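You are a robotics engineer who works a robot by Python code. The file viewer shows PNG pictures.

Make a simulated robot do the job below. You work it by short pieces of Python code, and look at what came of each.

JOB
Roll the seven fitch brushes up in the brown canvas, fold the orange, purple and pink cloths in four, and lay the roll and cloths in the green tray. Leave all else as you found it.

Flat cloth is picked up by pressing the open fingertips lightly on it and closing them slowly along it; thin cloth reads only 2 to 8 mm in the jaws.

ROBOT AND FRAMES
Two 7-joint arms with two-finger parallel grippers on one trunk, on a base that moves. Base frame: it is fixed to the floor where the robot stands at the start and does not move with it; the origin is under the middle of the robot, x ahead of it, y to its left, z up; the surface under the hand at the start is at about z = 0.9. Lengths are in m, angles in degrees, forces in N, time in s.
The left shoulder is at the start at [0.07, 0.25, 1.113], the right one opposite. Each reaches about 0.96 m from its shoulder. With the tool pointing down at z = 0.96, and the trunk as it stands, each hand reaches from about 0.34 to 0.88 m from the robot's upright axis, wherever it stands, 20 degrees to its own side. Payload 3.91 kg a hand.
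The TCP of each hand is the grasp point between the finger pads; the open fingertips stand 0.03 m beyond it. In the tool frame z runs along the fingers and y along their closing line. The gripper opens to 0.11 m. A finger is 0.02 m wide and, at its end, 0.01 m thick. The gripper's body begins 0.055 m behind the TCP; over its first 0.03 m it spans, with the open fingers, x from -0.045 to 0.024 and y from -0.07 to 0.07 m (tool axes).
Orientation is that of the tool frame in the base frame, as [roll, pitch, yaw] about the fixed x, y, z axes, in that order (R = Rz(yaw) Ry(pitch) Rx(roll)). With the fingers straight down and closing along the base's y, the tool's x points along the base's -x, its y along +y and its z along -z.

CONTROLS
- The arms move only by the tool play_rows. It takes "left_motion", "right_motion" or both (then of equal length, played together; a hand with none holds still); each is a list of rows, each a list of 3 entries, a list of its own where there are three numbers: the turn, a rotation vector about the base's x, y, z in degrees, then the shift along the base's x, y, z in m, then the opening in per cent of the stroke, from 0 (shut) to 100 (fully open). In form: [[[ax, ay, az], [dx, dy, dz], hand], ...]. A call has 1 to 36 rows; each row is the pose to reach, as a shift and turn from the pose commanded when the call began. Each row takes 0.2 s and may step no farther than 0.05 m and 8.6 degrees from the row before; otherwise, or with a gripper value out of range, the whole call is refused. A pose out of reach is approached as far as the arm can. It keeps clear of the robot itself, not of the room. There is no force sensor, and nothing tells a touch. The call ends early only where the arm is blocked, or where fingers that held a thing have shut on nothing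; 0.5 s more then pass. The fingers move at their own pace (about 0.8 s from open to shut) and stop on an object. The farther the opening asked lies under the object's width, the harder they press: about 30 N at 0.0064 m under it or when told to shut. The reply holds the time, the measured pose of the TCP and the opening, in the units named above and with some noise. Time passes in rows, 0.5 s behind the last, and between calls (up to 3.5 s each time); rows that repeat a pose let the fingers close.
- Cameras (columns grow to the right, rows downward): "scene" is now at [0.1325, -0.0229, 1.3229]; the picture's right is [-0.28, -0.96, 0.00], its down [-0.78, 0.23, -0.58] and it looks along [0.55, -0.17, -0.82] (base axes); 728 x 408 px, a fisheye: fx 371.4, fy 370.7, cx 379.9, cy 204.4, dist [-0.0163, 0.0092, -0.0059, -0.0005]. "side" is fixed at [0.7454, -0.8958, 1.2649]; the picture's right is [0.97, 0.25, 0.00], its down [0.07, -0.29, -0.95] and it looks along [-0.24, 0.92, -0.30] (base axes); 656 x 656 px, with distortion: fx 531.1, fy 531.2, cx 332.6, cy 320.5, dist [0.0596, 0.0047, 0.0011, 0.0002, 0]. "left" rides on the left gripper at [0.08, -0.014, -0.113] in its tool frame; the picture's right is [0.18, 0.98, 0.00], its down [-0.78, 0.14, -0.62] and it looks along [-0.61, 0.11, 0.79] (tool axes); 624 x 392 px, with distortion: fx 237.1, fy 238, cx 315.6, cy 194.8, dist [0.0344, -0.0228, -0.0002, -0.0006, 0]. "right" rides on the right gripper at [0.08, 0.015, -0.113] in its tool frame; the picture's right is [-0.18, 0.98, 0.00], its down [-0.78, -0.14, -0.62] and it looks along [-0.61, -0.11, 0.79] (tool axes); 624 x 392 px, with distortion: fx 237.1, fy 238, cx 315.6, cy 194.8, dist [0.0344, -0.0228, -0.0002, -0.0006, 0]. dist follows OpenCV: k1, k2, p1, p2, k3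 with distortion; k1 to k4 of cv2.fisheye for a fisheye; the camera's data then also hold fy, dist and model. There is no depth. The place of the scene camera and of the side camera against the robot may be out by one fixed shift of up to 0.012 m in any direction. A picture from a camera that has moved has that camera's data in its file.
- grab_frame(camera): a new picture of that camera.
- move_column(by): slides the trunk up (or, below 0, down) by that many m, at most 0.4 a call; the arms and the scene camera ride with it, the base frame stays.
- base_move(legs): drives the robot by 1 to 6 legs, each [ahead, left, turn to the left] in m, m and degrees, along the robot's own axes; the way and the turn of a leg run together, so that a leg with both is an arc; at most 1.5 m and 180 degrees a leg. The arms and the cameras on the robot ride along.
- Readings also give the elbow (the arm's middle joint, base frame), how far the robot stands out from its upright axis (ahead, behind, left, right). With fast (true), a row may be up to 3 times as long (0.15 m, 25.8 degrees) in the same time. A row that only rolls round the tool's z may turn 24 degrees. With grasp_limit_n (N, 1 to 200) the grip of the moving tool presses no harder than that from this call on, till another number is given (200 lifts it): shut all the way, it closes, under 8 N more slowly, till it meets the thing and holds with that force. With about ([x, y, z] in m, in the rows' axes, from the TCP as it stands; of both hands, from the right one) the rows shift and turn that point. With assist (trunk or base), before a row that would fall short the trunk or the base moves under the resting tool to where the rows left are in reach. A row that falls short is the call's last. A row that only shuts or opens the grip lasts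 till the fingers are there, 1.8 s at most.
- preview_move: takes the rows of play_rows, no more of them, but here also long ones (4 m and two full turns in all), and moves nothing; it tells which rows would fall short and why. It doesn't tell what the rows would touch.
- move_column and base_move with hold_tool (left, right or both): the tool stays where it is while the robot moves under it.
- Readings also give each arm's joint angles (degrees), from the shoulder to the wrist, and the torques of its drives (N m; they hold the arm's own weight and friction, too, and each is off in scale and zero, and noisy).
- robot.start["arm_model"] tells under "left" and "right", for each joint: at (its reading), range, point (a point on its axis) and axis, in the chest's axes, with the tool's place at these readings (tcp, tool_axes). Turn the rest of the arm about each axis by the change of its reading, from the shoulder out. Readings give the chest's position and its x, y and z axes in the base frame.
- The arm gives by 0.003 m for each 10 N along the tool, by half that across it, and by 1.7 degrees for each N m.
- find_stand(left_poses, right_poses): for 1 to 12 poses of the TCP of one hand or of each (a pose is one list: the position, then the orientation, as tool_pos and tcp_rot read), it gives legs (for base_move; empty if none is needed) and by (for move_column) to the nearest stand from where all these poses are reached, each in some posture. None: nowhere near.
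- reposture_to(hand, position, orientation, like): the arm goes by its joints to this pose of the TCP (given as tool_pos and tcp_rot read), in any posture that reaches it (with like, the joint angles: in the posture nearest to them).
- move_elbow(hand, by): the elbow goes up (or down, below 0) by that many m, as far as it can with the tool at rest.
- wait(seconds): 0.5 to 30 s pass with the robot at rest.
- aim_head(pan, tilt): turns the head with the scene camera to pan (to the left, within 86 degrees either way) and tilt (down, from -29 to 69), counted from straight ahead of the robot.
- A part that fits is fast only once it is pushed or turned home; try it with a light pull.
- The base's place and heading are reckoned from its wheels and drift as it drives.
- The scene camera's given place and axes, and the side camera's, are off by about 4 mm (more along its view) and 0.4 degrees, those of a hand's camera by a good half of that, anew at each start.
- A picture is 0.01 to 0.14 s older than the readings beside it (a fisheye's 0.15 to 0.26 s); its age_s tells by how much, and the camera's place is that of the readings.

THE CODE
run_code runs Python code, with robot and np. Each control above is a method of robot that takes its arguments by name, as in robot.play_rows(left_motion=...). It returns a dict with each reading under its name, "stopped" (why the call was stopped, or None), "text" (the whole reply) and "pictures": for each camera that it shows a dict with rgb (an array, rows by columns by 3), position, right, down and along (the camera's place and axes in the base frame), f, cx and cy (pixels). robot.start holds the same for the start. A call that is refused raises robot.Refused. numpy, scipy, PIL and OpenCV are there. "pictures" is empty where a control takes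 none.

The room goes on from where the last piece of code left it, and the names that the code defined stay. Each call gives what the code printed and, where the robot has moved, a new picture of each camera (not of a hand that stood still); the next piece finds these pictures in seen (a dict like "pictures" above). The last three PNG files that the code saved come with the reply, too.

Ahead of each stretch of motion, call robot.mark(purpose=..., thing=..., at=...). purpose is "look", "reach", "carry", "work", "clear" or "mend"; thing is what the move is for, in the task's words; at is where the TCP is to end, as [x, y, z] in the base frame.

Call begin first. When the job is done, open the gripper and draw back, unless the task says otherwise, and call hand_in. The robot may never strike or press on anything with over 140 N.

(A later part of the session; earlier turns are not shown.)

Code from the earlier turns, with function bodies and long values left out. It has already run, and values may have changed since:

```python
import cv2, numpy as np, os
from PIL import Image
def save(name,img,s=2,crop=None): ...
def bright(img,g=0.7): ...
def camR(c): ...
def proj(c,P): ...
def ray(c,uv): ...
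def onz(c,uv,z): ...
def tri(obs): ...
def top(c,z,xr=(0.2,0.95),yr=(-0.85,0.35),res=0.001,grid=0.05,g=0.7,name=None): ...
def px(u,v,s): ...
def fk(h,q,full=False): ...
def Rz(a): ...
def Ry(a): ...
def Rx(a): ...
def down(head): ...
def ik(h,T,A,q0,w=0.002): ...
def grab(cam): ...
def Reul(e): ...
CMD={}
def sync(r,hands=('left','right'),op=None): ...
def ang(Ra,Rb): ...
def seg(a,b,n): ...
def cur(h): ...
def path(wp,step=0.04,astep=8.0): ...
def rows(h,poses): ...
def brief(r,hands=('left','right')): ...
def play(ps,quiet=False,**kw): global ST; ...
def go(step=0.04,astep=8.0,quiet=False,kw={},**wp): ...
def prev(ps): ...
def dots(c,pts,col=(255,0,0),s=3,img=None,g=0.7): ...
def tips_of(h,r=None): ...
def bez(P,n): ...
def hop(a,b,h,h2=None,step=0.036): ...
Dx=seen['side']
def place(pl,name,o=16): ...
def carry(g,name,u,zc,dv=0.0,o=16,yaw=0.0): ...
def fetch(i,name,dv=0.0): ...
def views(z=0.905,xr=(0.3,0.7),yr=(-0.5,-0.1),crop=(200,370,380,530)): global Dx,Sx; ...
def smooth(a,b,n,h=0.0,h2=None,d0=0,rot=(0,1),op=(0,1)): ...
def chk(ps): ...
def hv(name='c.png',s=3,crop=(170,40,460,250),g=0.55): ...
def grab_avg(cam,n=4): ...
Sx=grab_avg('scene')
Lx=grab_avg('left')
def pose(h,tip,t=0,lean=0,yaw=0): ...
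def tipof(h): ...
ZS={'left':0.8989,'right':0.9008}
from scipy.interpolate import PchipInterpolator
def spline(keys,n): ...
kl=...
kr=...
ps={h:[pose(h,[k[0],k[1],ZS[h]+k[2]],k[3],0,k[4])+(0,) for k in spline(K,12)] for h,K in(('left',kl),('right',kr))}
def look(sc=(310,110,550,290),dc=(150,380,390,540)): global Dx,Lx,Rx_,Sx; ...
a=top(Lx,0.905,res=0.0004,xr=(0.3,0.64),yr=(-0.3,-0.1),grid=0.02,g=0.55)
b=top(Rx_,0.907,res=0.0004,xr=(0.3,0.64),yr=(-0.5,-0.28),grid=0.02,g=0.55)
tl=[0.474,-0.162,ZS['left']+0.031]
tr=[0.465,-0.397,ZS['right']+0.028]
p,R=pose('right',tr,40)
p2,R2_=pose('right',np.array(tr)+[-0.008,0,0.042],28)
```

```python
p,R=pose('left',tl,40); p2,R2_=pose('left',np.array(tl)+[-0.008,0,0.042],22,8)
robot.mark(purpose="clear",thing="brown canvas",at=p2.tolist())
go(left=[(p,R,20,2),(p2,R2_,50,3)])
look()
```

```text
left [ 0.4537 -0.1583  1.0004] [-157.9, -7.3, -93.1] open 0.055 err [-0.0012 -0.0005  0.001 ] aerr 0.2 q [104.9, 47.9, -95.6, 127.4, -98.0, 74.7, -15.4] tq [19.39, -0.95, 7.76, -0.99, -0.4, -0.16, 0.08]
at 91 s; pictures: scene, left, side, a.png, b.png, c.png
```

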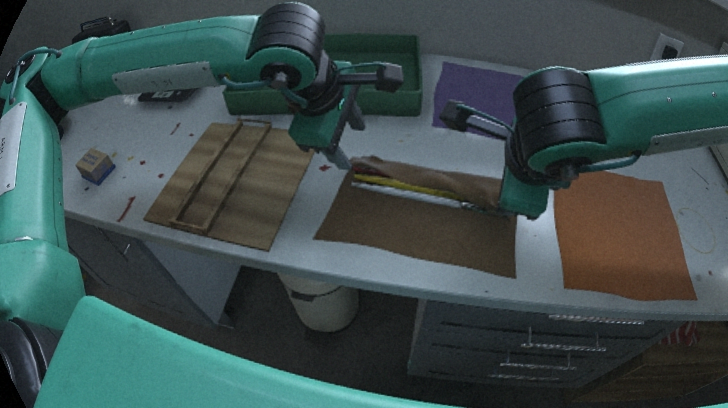

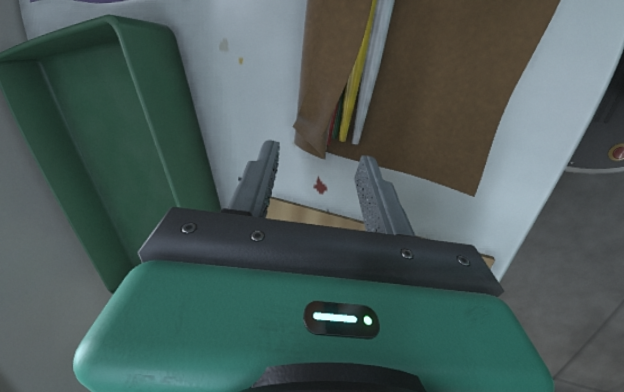

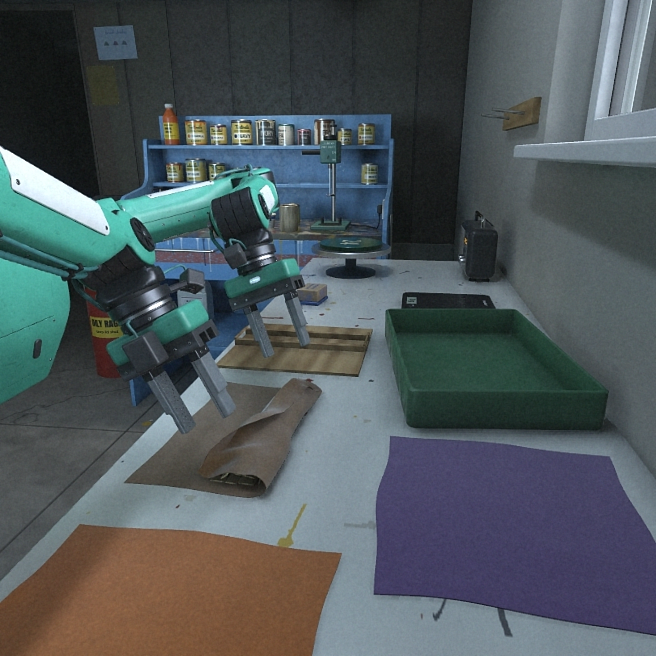

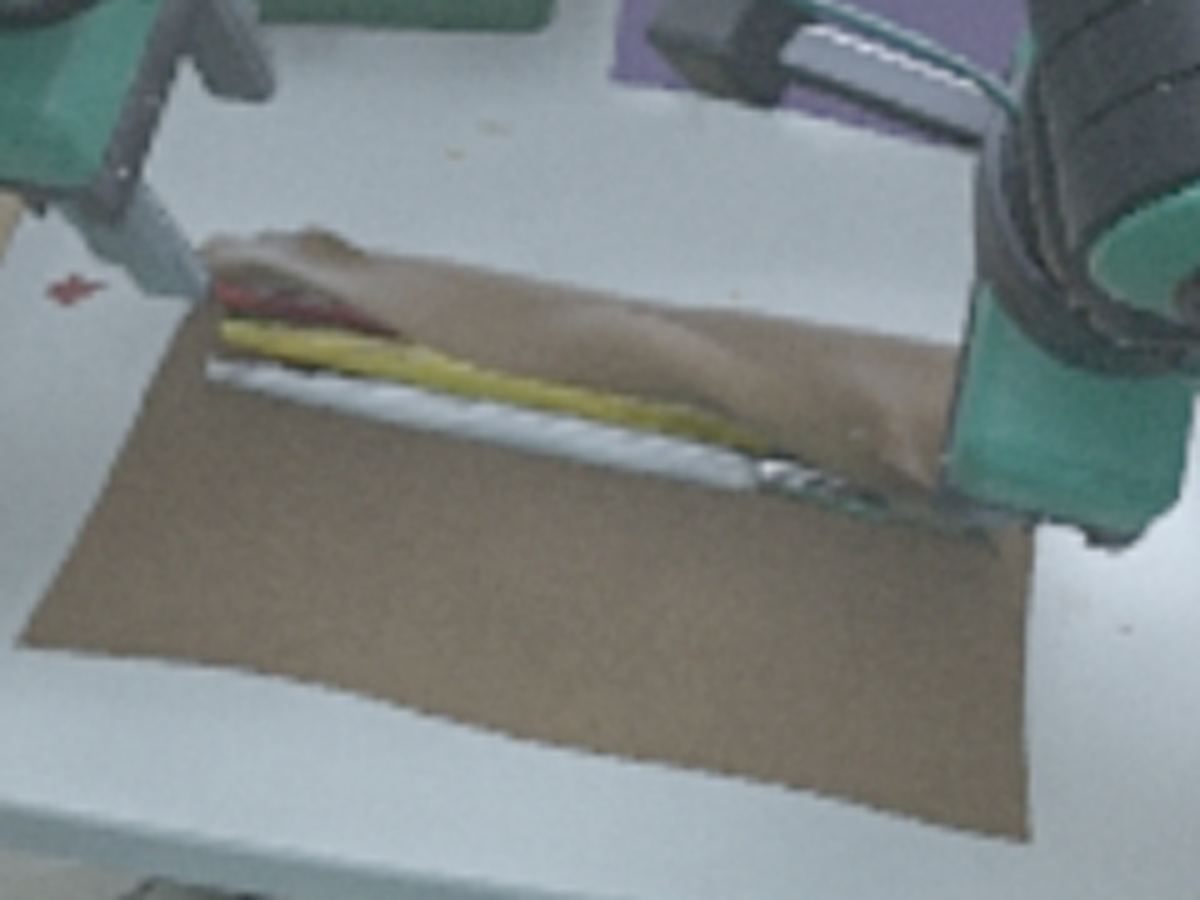

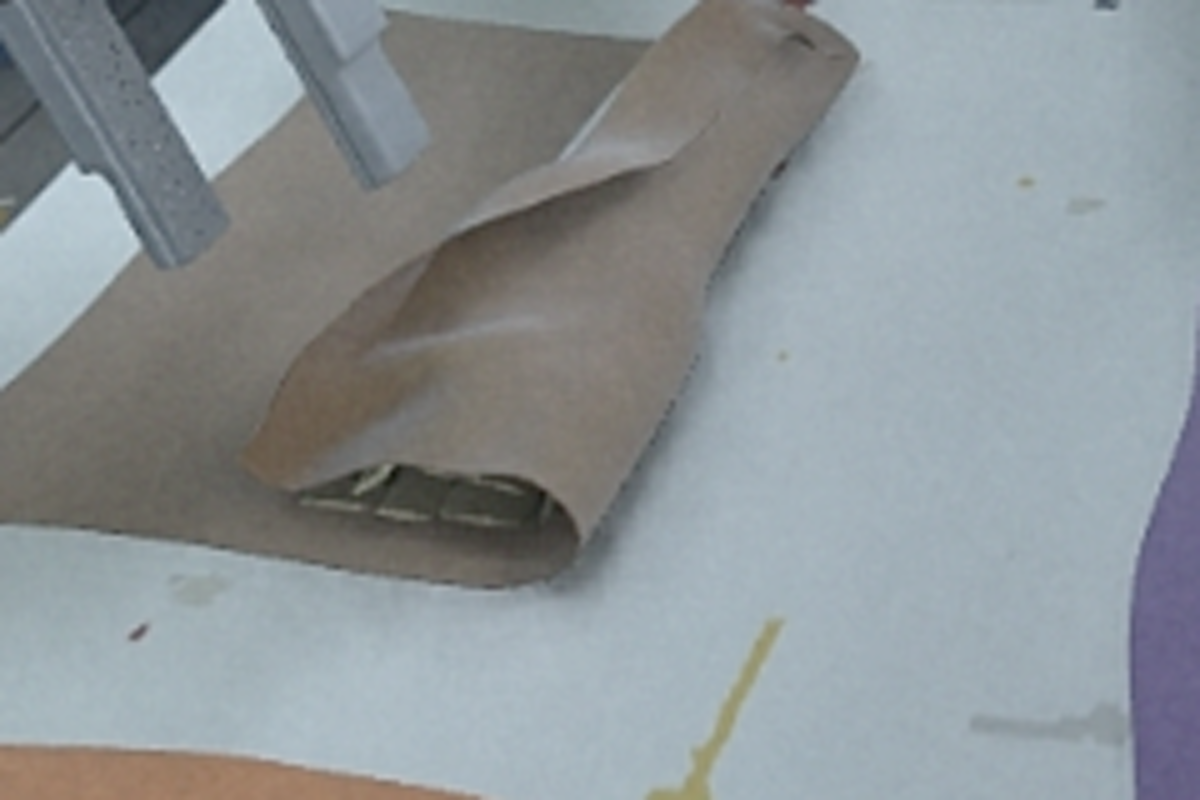

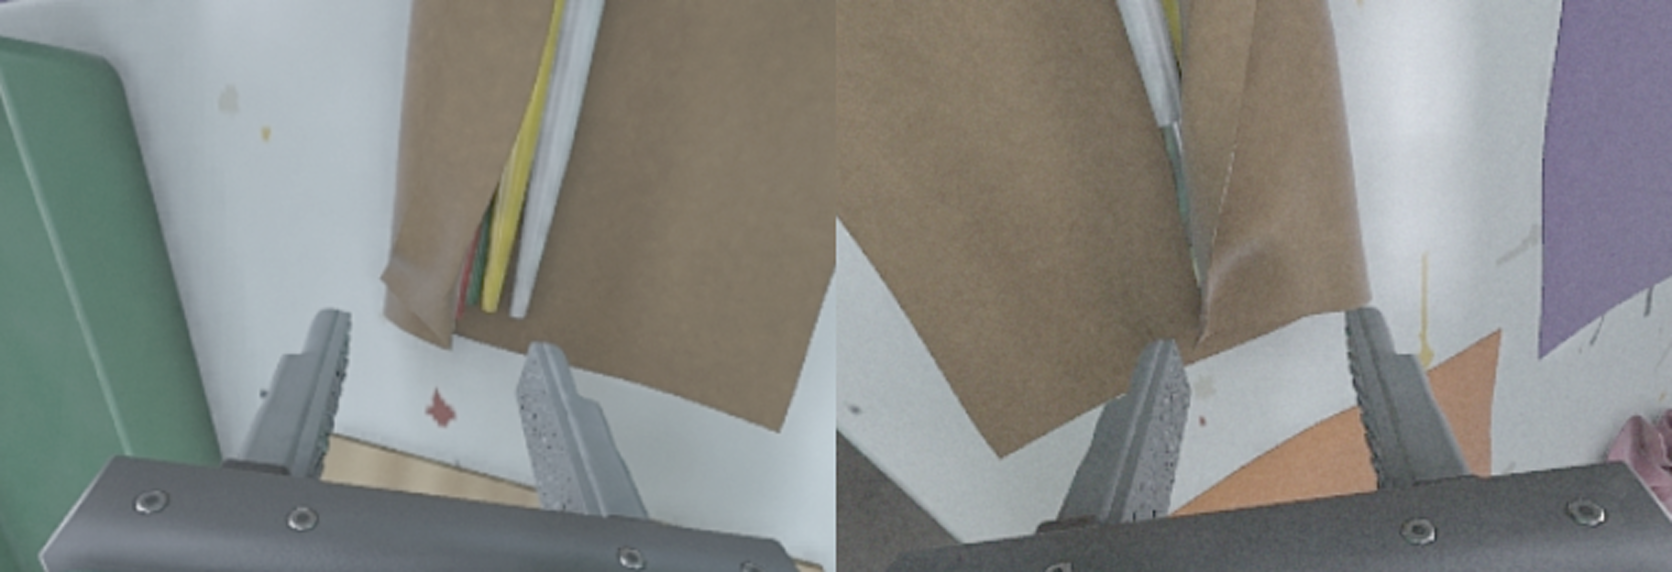

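```python
Dx=grab_avg('side',5); Rx_=grab_avg('right',4); Lx=grab_avg('left',4); Sx=grab_avg('scene',6)
def enh(img,crop,s,name=None,lo=1,hi=99):
    x0,y0,x1,y1=crop; im=img[y0:y1,x0:x1].astype(float); a,b=np.percentile(im,[lo,hi]); im=(np.clip((im-a)/(b-a),0,1)**0.7*255).astype(np.uint8)
    im=cv2.resize(im,None,fx=s,fy=s,interpolation=cv2.INTER_CUBIC)
    for x in range((x0//20+1)*20,x1,20): cv2.putText(im,str(x),(int((x-x0+.5)*s)-12,12),0,0.4,(255,0,0),1); cv2.line(im,(int((x-x0+.5)*s),14),(int((x-x0+.5)*s),22),(255,0,0),1)
    for y in range((y0//20+1)*20,y1,20): cv2.putText(im,str(y),(0,int((y-y0+.5)*s)+4),0,0.4,(255,0,0),1); cv2.line(im,(26,int((y-y0+.5)*s)),(34,int((y-y0+.5)*s)),(255,0,0),1)
    if name: Image.fromarray(im).save(name)
    return im
enh(Dx['rgb'],(185,365,335,505),8,'a.png')
enh(Sx['rgb'],(335,140,520,230),8,'b.png')
Image.fromarray(np.hstack([enh(Lx['rgb'],(280,0,410,175),5),enh(Rx_['rgb'],(240,0,370,175),5)])).save('c.png')
```

```text
at 91 s; pictures: a.png, b.png, c.png
```

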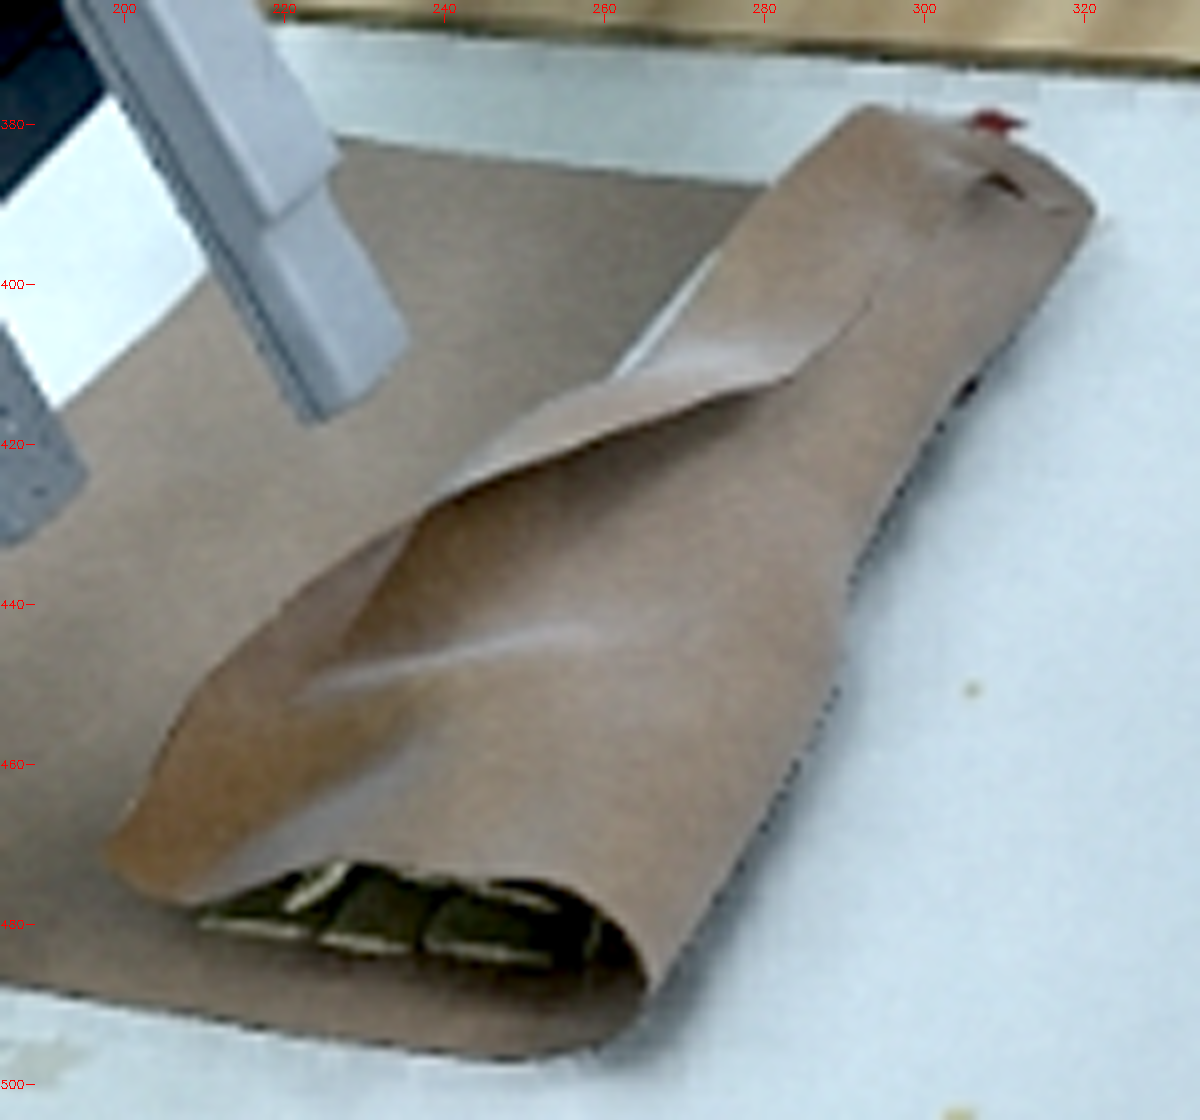

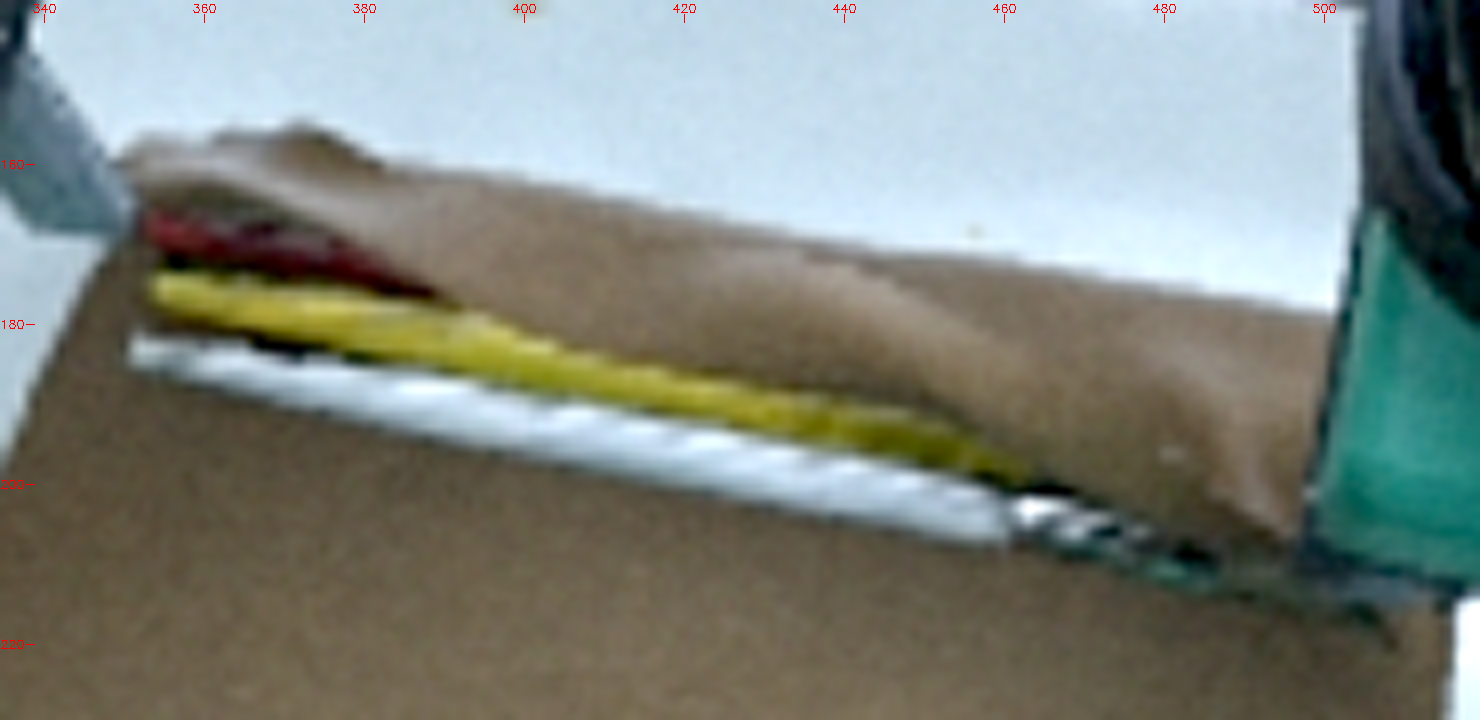

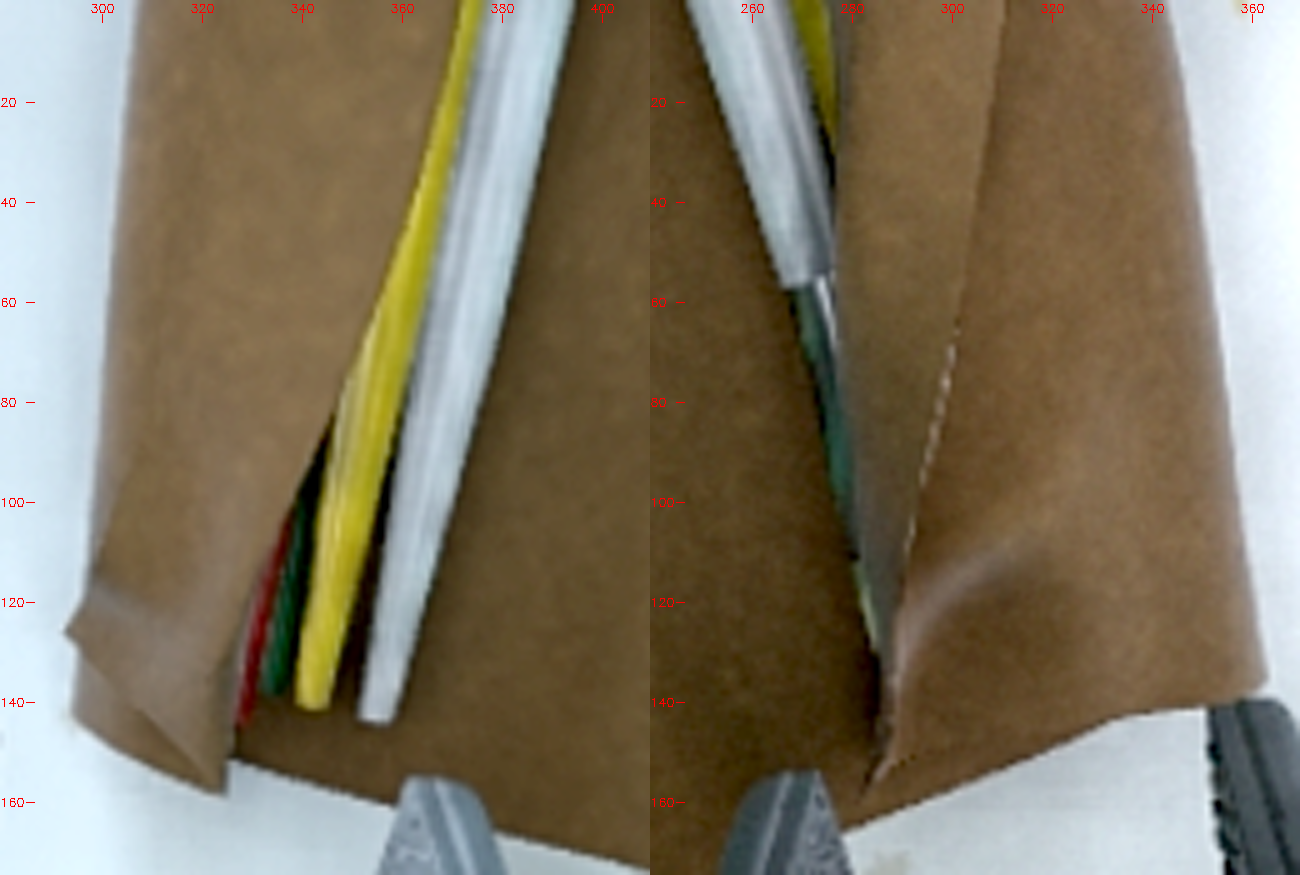

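```python
OFF={'scene':np.array([-0.016,-0.005,-0.002]),'side':np.array([-0.021,0.0,-0.002]),'left':np.zeros(3),'right':np.array([-0.005,0.006,-0.002])}
def cw(c,k): d=dict(c); d['position']=c['position']+OFF[k]; return d
s,d,l,rr=cw(Sx,'scene'),cw(Dx,'side'),cw(Lx,'left'),cw(Rx_,'right')
print('red spot',onz(s,(324.5,167.7),0.897),onz(d,(308.5,380.5),0.897),onz(l,(320,186),0.897))
print('small red',onz(s,(535,235.7),0.897),onz(d,(177.5,506.4),0.897),onz(rr,(287,191.5),0.897))
print('yellow',onz(s,(456.2,168.5),0.897),onz(d,(306,450.7),0.897))
print('NL',onz(s,(313.5,238.3),0.899),onz(l,(474.5,196.5),0.899))
print('NR',onz(s,(515.3,277.8),0.899),onz(d,(125,483),0.899),onz(rr,(195,208),0.899))
print('hem corner',tri([(d,(321.5,390.7)),(l,(293,126)),(s,(372,155))]))
print('crest left',tri([(d,(293,377.6)),(l,(324,158)),(s,(349.5,160))]))
print('right corner',tri([(d,(198,471)),(rr,(282.5,159))]))
print('white tip',tri([(l,(355,143.5)),(s,(350.7,183.5))]),'yellow tip',tri([(l,(342,141)),(s,(353.5,175.5))]))
edge=np.array([(198,471),(203,463),(208,451),(222,438),(240,427),(262,418),(283,411.5),(293,403),(302,393)],float)
dense=np.vstack([np.linspace(edge[i],edge[i+1],20) for i in range(len(edge)-1)])
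for uv in [(310.5,0),(306,40),(299,75),(291,110),(288,135)]:
    best=min((tri([(rr,uv),(d,e)]) for e in dense),key=lambda t:t[1][0]); print(uv,best)
for uv in [(436,172.5),(445,176),(455,181)]:
    best=min((tri([(s,uv),(d,e)]) for e in dense),key=lambda t:t[1][0]); print(uv,best)
```

```text
red spot [ 0.4754 -0.1023  0.897 ] [ 0.4795 -0.1027  0.897 ] [ 0.4761 -0.1042  0.897 ]
small red [ 0.4369 -0.4547  0.897 ] [ 0.4389 -0.457   0.897 ] [ 0.4403 -0.4568  0.897 ]
yellow [ 0.5394 -0.3131  0.897 ] [ 0.5408 -0.3164  0.897 ]
NL [ 0.3372 -0.1435  0.899 ] [ 0.3389 -0.1428  0.899 ]
NR [ 0.3549 -0.4294  0.899 ] [ 0.3598 -0.4349  0.899 ] [ 0.3561 -0.4303  0.899 ]
hem corner (array([ 0.5161, -0.1664,  0.9087]), [0.0044, 0.0061, 0.0061])
crest left (array([ 0.4711, -0.1497,  0.9256]), [0.0048, 0.0024, 0.0041])
right corner (array([ 0.4414, -0.4119,  0.9124]), [0.0011, 0.0011])
white tip (array([ 0.4504, -0.1595,  0.9014]), [0.0008, 0.0008]) yellow tip (array([ 0.4614, -0.1606,  0.9089]), [0.0008, 0.0008])
(310.5, 0) (array([ 0.4833, -0.3081,  0.9337]), [0.0002, 0.0002])
(306, 40) (array([ 0.4749, -0.327 ,  0.9359]), [0.0001, 0.0001])
(299, 75) (array([ 0.4651, -0.3449,  0.9366]), [0.0003, 0.0003])
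(291, 110) (array([ 0.4542, -0.3659,  0.934 ]), [0.0001, 0.0001])
(288, 135) (array([ 0.4478, -0.3845,  0.9304]), [0.0002, 0.0002])
(436, 172.5) (array([ 0.4884, -0.285 ,  0.9273]), [0.0003, 0.0003])
(445, 176) (array([ 0.4828, -0.2997,  0.9301]), [0.0001, 0.0001])
(455, 181) (array([ 0.4751, -0.3162,  0.9323]), [0.0002, 0.0002])
at 91 s; pictures: none, as the robot has not moved
```

```python
HO={'left':np.zeros(3),'right':np.array([0.005,-0.006,0.002])}
def wp(h,tip,t=0,lean=0,yaw=0): return pose(h,np.array(tip)+HO[h],t,lean,yaw)
a=wp('right',[0.493,-0.345,0.926],0,0,40); b=wp('left',[0.47,0.0,0.985],0,20)
ps={'right':smooth(cur('right'),a+(0,),9,0.0,0.04,op=(0,0.5),rot=(0,0.8)),'left':smooth(cur('left'),b+(50,),6)}
ps['left']+=[ps['left'][-1]]*3
chk(ps)
robot.mark(purpose="mend",thing="folded-back hem of the brown canvas",at=a[0].tolist())
play(ps,quiet=True)
K=[[0.493,-0.345,0.926],[0.474,-0.322,0.9255],[0.467,-0.29,0.925],[0.466,-0.255,0.9245]]
play({'right':[wp('right',k,0,0,40)+(0,) for k in spline(K,8)]})
def look(sc=(300,120,540,290),dc=(150,360,370,520),hc=(120,0,500,260),hands=True):
    global Sx,Dx,Lx,Rx_
    Sx=grab_avg('scene',4); Dx=grab_avg('side',3)
    enh(Sx['rgb'],sc,min(6,1200/(sc[2]-sc[0])),'a.png'); enh(Dx['rgb'],dc,min(6,1100/(dc[2]-dc[0])),'b.png')
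    if hands:
        Lx=grab_avg('left',2); Rx_=grab_avg('right',2)
        Image.fromarray(np.hstack([enh(Lx['rgb'],hc,2),enh(Rx_['rgb'],hc,2)])).save('c.png')
look()
```

```text
right 9 max step 0.014 max turn 6.7
left 9 max step 0.035 max turn 4.2
right [ 0.469  -0.2606  0.9572] [-179.9, 0.1, 130.0] open 0.0 err [-0.002   0.0004  0.0007] aerr 0.1 q [111.0, 11.8, -108.5, 100.2, -71.6, 73.5, -42.3] tq [21.44, 2.5, 9.32, -2.08, 0.05, -0.24, -0.01]
at 97 s; pictures: scene, right, left, side, a.png, b.png, c.png
```

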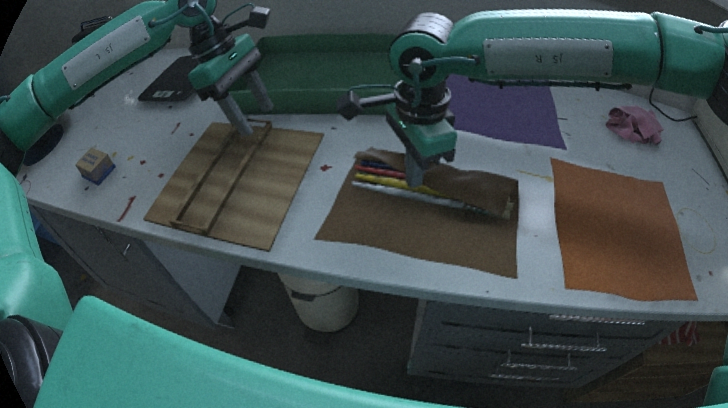

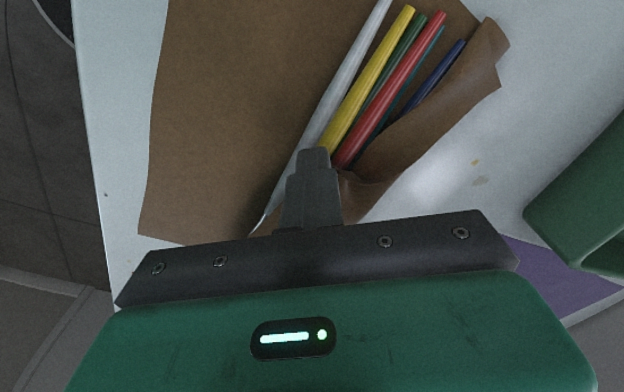

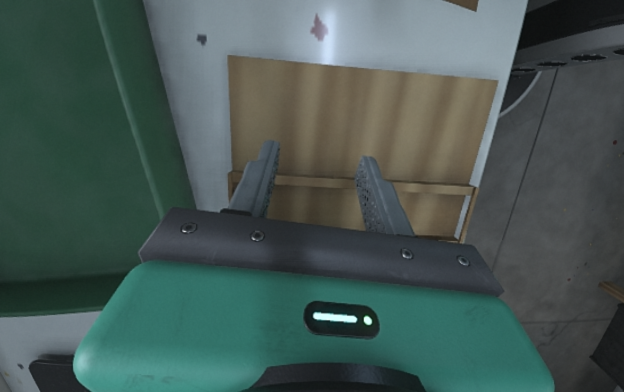

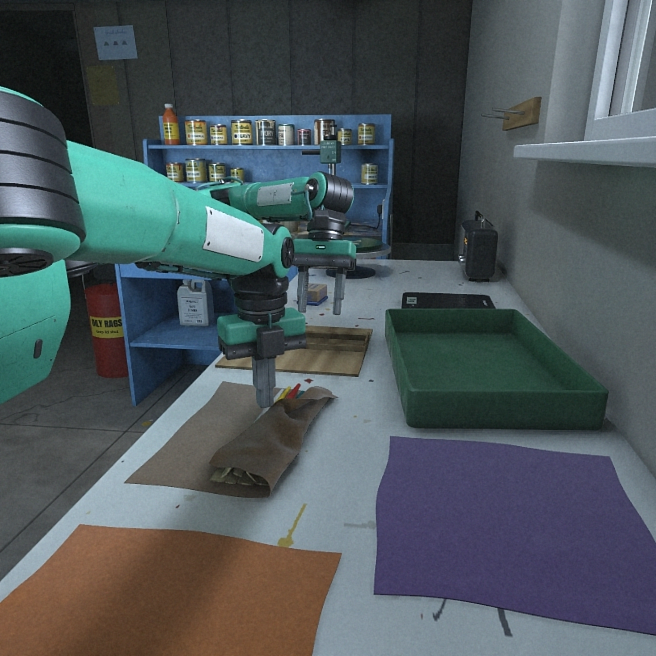

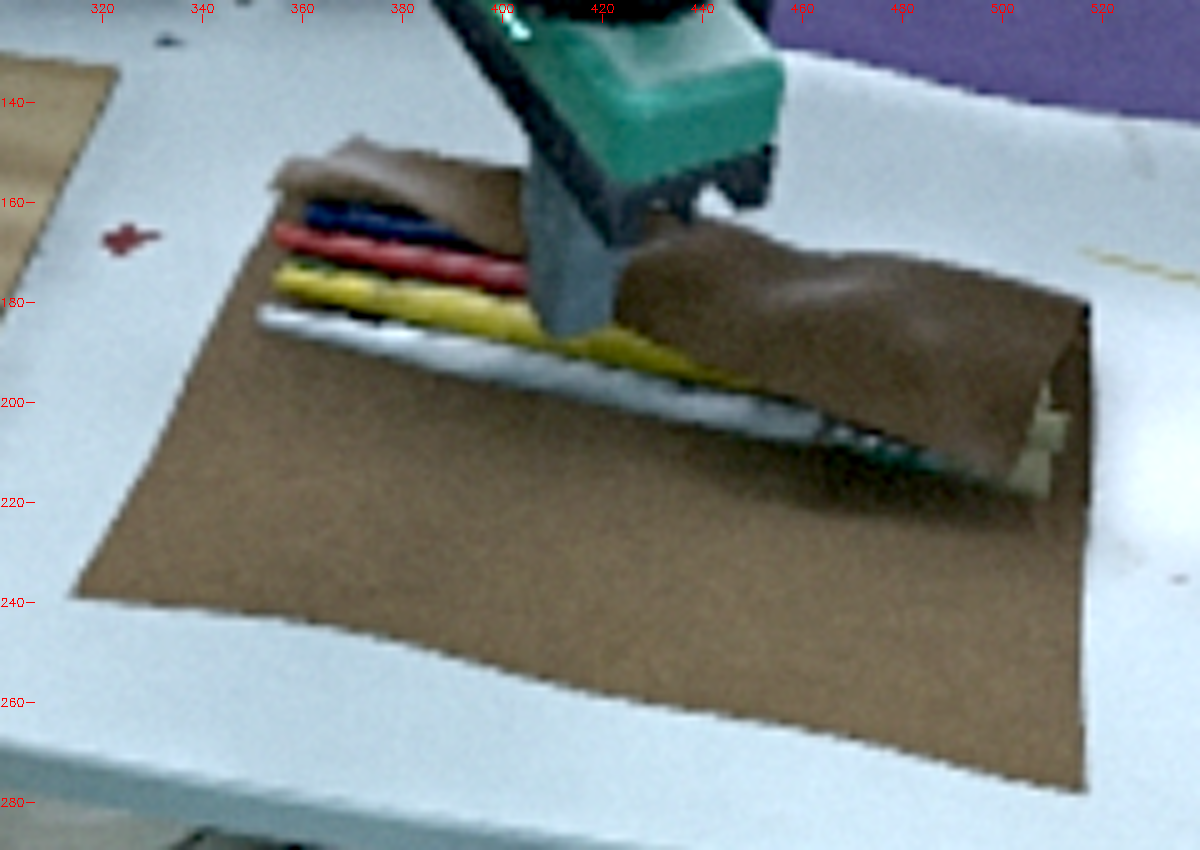

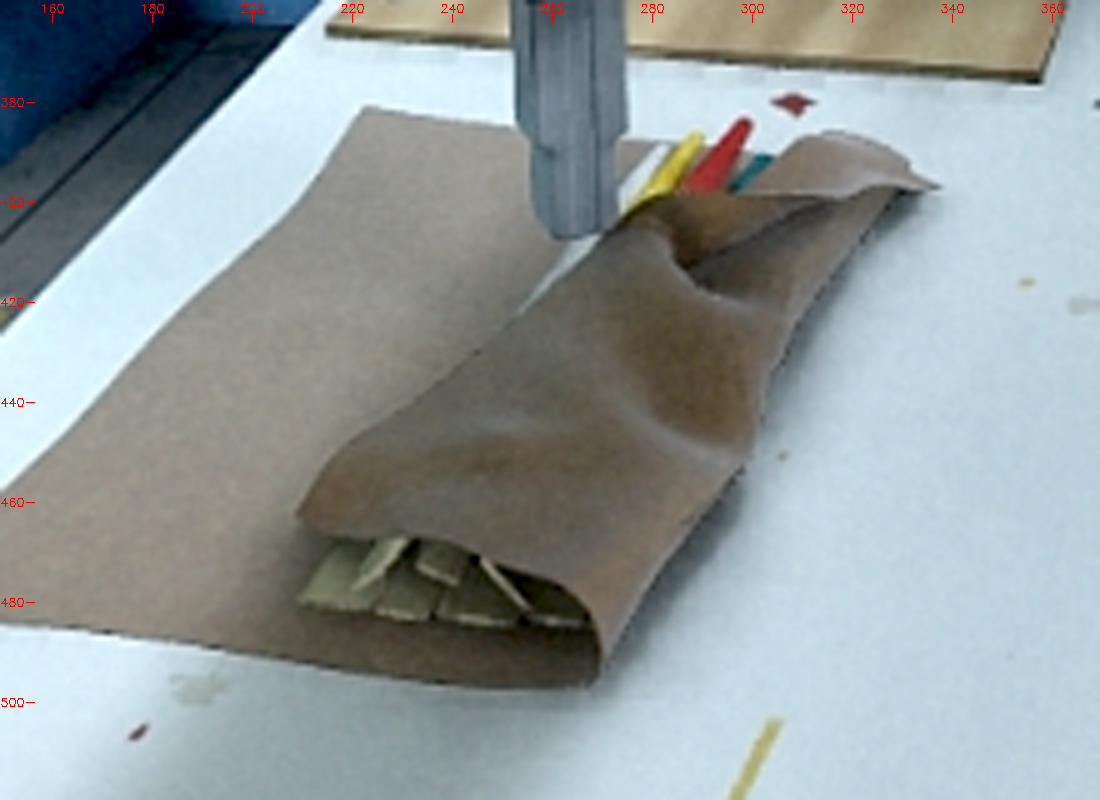

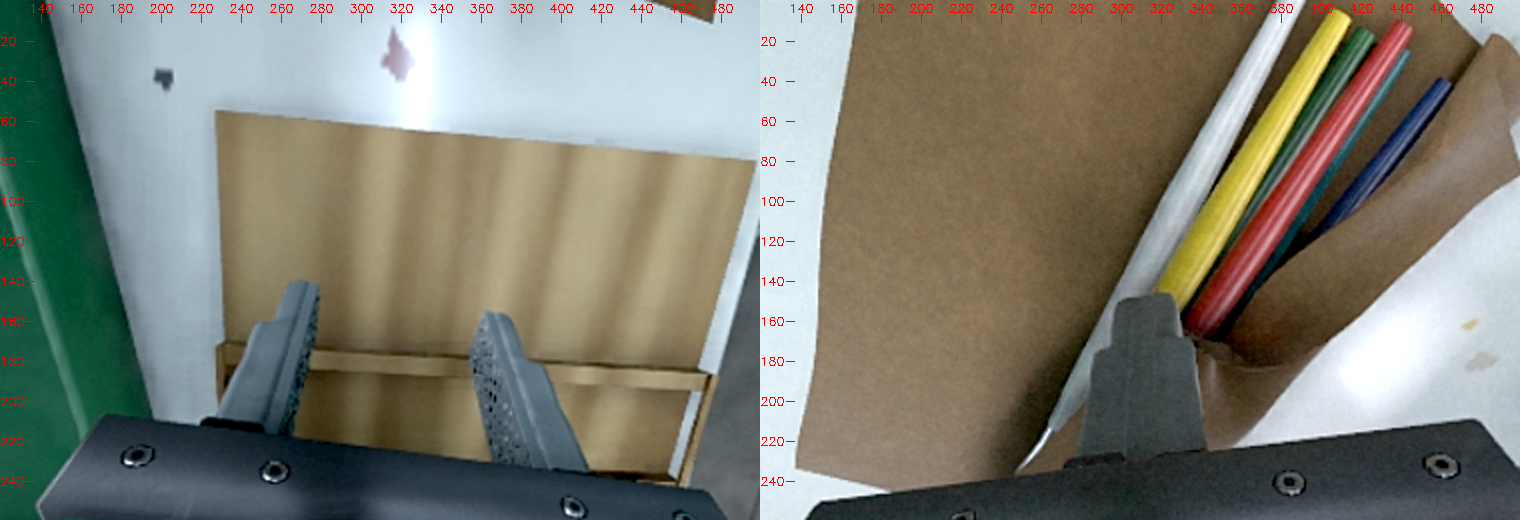

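```python
Dx=grab_avg('side',5); Rx_=grab_avg('right',4)
enh(Dx['rgb'],(250,370,350,450),12,'b.png'); enh(Rx_['rgb'],(290,0,530,230),5,'c.png'); enh(Sx['rgb'],(340,135,460,210),10,'a.png')
```

```text
at 97 s; pictures: b.png, c.png, a.png
```

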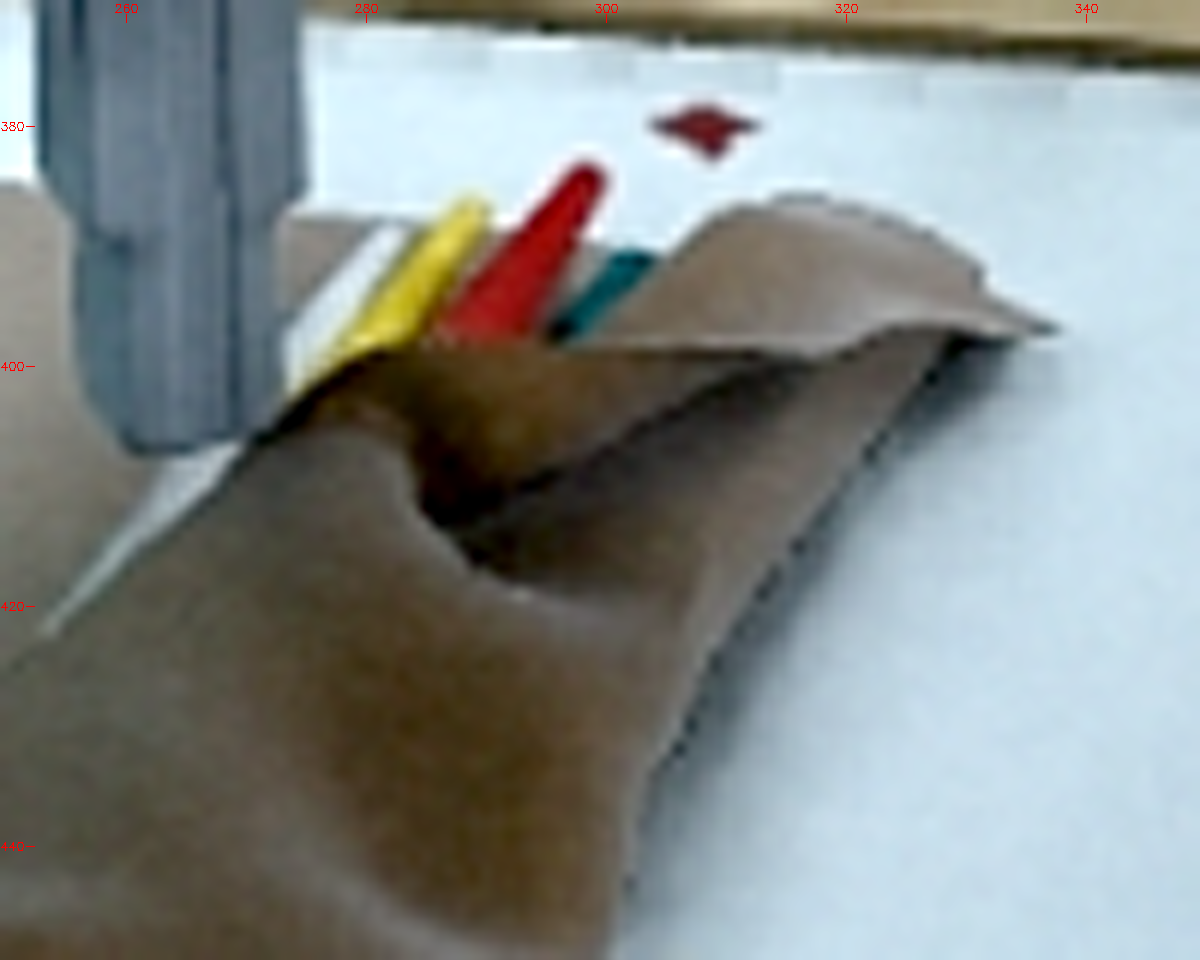

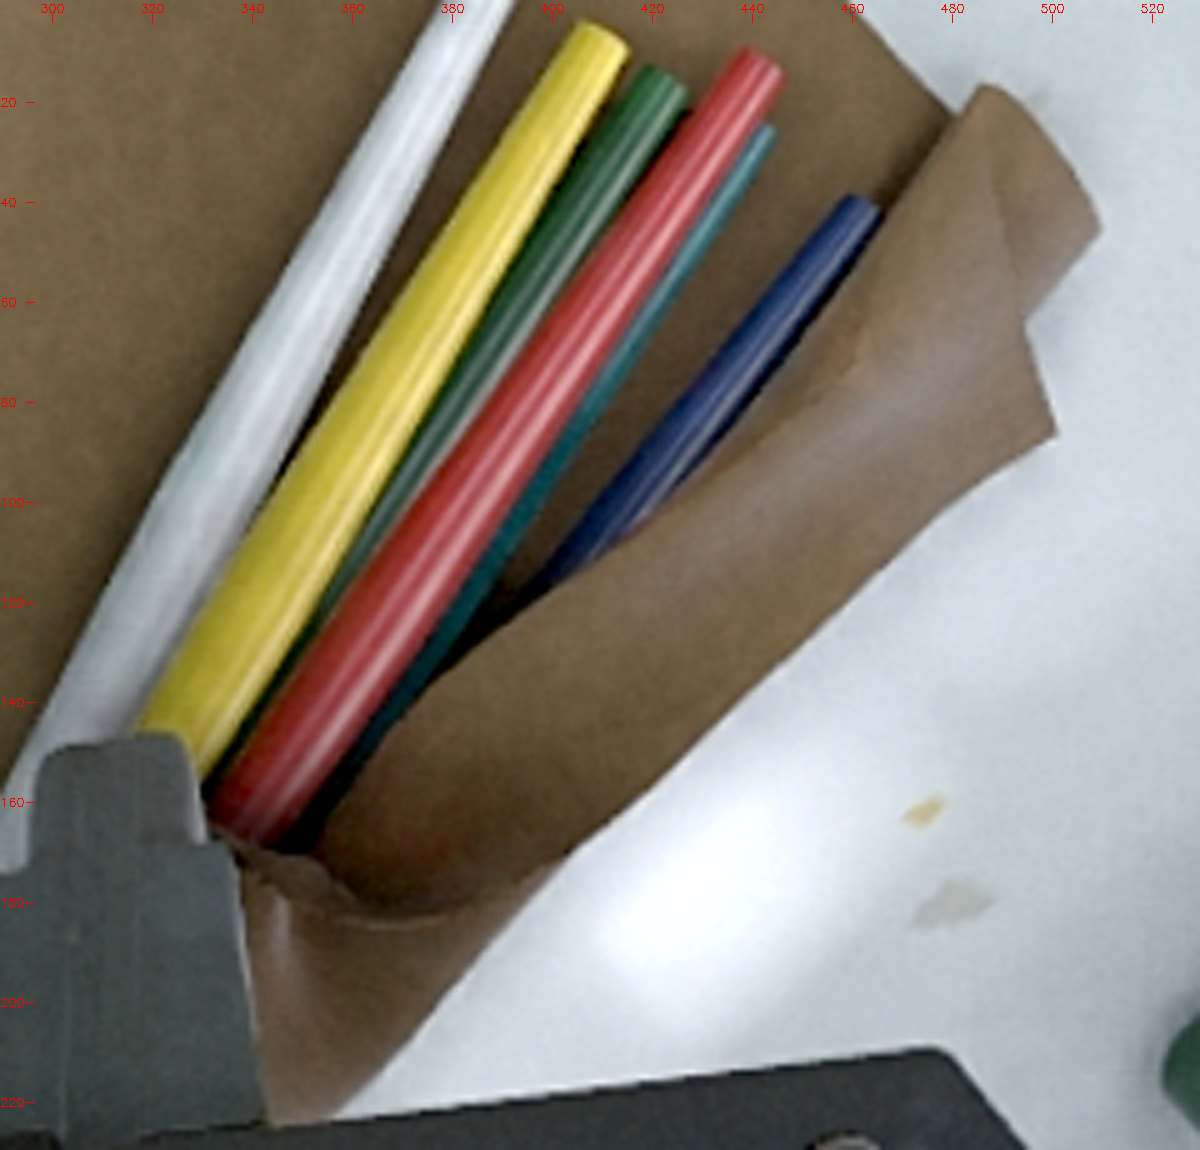

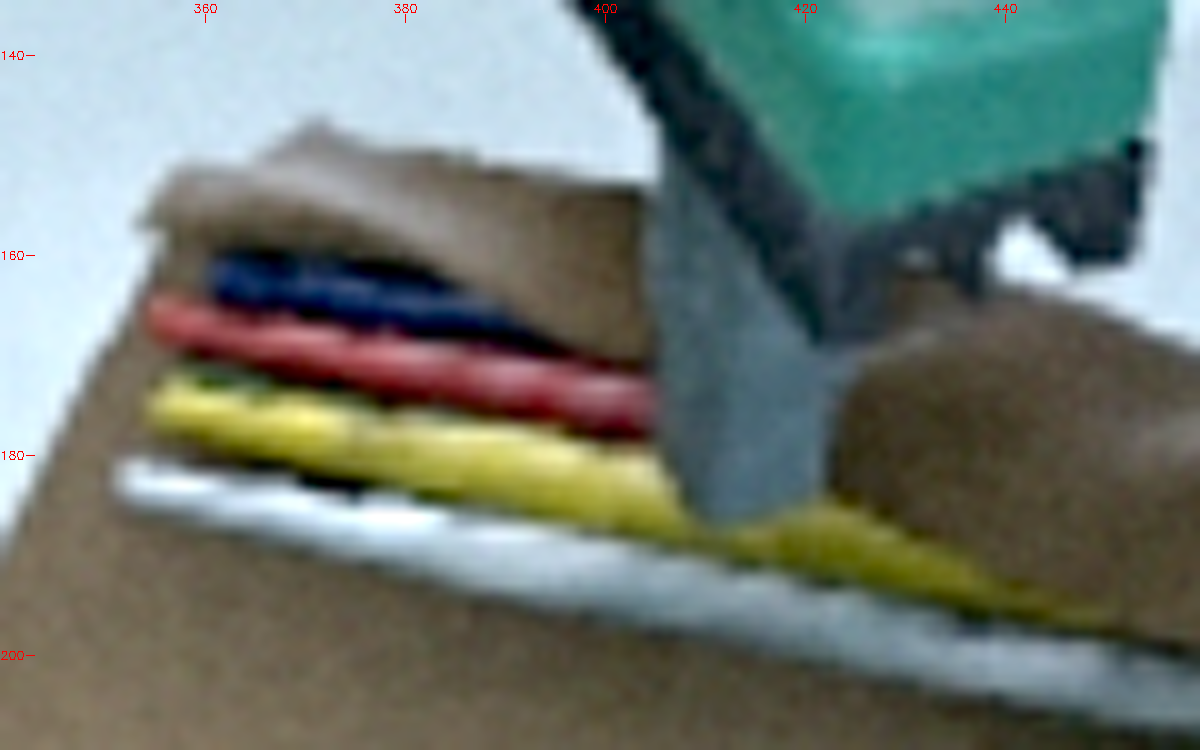

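```python
s,d,rr=cw(Sx,'scene'),cw(Dx,'side'),cw(Rx_,'right')
def epi(c1,uv,c2,poly,n=30):
    poly=np.array(poly,float); dense=np.vstack([np.linspace(poly[i],poly[i+1],n) for i in range(len(poly)-1)])
    return min((tri([(c1,uv),(c2,e)]) for e in dense),key=lambda t:t[1][0])
print('corner',tri([(d,(337.5,397)),(rr,(500.5,86.5)),(s,(371,146.5))]))
print('side edge crest',tri([(rr,(487,17)),(s,(354,156.5))]))
print('rear fold end',tri([(rr,(509.5,45.5)),(d,(331.5,392.5))]))
edge=[(337.5,397),(327,396.6),(318,399),(305,398.3),(293,398.2),(282,398.6),(273,403),(262,412),(253,422),(240,433),(225,443),(215,451),(209,462)]
for uv in [(477,103),(440,139),(420,157),(402,171),(385,181),(368,184),(353,176),(340,168)]: print(uv,epi(rr,uv,d,edge))
for uv in [(424,184),(440,193),(460,199),(480,209),(502,214)]: print(uv,epi(s,uv,d,edge))
print('right corner',tri([(s,(502,214)),(d,(209,462))]))
print('blue tip',tri([(s,(361,162)),(rr,(462,40))]),'red',tri([(s,(355,166)),(rr,(442,11))]))
print('rear right',tri([(s,(517,181)),(d,(266,478))]), onz(d,(268,496),0.899))
```

```text
corner (array([ 0.5455, -0.1612,  0.9019]), [0.0011, 0.0028, 0.0019])
side edge crest (array([ 0.5092, -0.1419,  0.9028]), [0.0003, 0.0003])
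rear fold end (array([ 0.5319, -0.1445,  0.901 ]), [0.0017, 0.0017])
(477, 103) (array([ 0.5405, -0.1758,  0.9078]), [0.0001, 0.0001])
(440, 139) (array([ 0.5315, -0.2042,  0.9182]), [0.0001, 0.0001])
(420, 157) (array([ 0.5263, -0.2196,  0.9232]), [0.0, 0.0])
(402, 171) (array([ 0.5194, -0.2323,  0.929 ]), [0.0001, 0.0001])
(385, 181) (array([ 0.5122, -0.2427,  0.9332]), [0.0001, 0.0001])
(368, 184) (array([ 0.5023, -0.2495,  0.9353]), [0.0001, 0.0001])
(353, 176) (array([ 0.4901, -0.2501,  0.9338]), [0.0001, 0.0001])
(340, 168) (array([ 0.4805, -0.2508,  0.9302]), [0.0001, 0.0001])
(424, 184) (array([ 0.4648, -0.2709,  0.9213]), [0.0001, 0.0001])
(440, 193) (array([ 0.4589, -0.2976,  0.916 ]), [0.0001, 0.0001])
(460, 199) (array([ 0.4554, -0.3286,  0.9173]), [0.0002, 0.0002])
(480, 209) (array([ 0.4457, -0.3609,  0.9166]), [0.0, 0.0])
(502, 214) (array([ 0.4465, -0.3947,  0.9162]), [0.0, 0.0])
right corner (array([ 0.4465, -0.3954,  0.9153]), [0.0008, 0.0008])
blue tip (array([ 0.5113, -0.1538,  0.8913]), [0.0003, 0.0003]) red (array([ 0.4836, -0.1534,  0.9073]), [0.0001, 0.0001])
rear right (array([ 0.5238, -0.4136,  0.9165]), [0.0008, 0.0008]) [ 0.5285 -0.4196  0.899 ]
at 97 s; pictures: none, as the robot has not moved
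```

```python
a=wp('right',[0.47,-0.43,0.975],0,22,0); b=wp('left',[0.492,-0.249,0.953],0,0,-90)
ps={'right':smooth(cur('right'),a+(75,),9,0.035,0.0,op=(0.3,1),rot=(0.15,1)),'left':smooth(cur('left'),b+(25,),14,0.0,0.02,d0=2,op=(0,0.6))}
ps['right']+=[ps['right'][-1]]*5
chk(ps); prev(ps)
robot.mark(purpose="mend",thing="edge of the brown canvas",at=b[0].tolist())
play(ps)
look(hc=(170,0,470,240))
```

```text
right 14 max step 0.029 max turn 5.9
left 14 max step 0.029 max turn 6.6
every row is in reach
right [ 0.4737 -0.4475  1.005 ] [180.0, -21.9, 90.1] open 0.0827 err [-0.0013 -0.0003  0.0002] aerr 0.1 q [115.1, 50.0, -108.9, 119.1, -68.1, 62.5, -21.5] tq [17.27, -3.77, 9.06, -2.2, 0.26, -0.47, 0.02]
left [ 0.491  -0.2492  0.9842] [-179.9, -0.1, 180.0] open 0.029 err [-0.001  -0.0002  0.0012] aerr 0.1 q [100.3, 25.9, -93.2, 104.0, -80.8, 89.0, -107.6] tq [24.45, 1.03, 8.14, -0.63, 0.07, 0.02, 0.01]
at 101 s; pictures: scene, right, left, side, a.png, b.png, c.png
```

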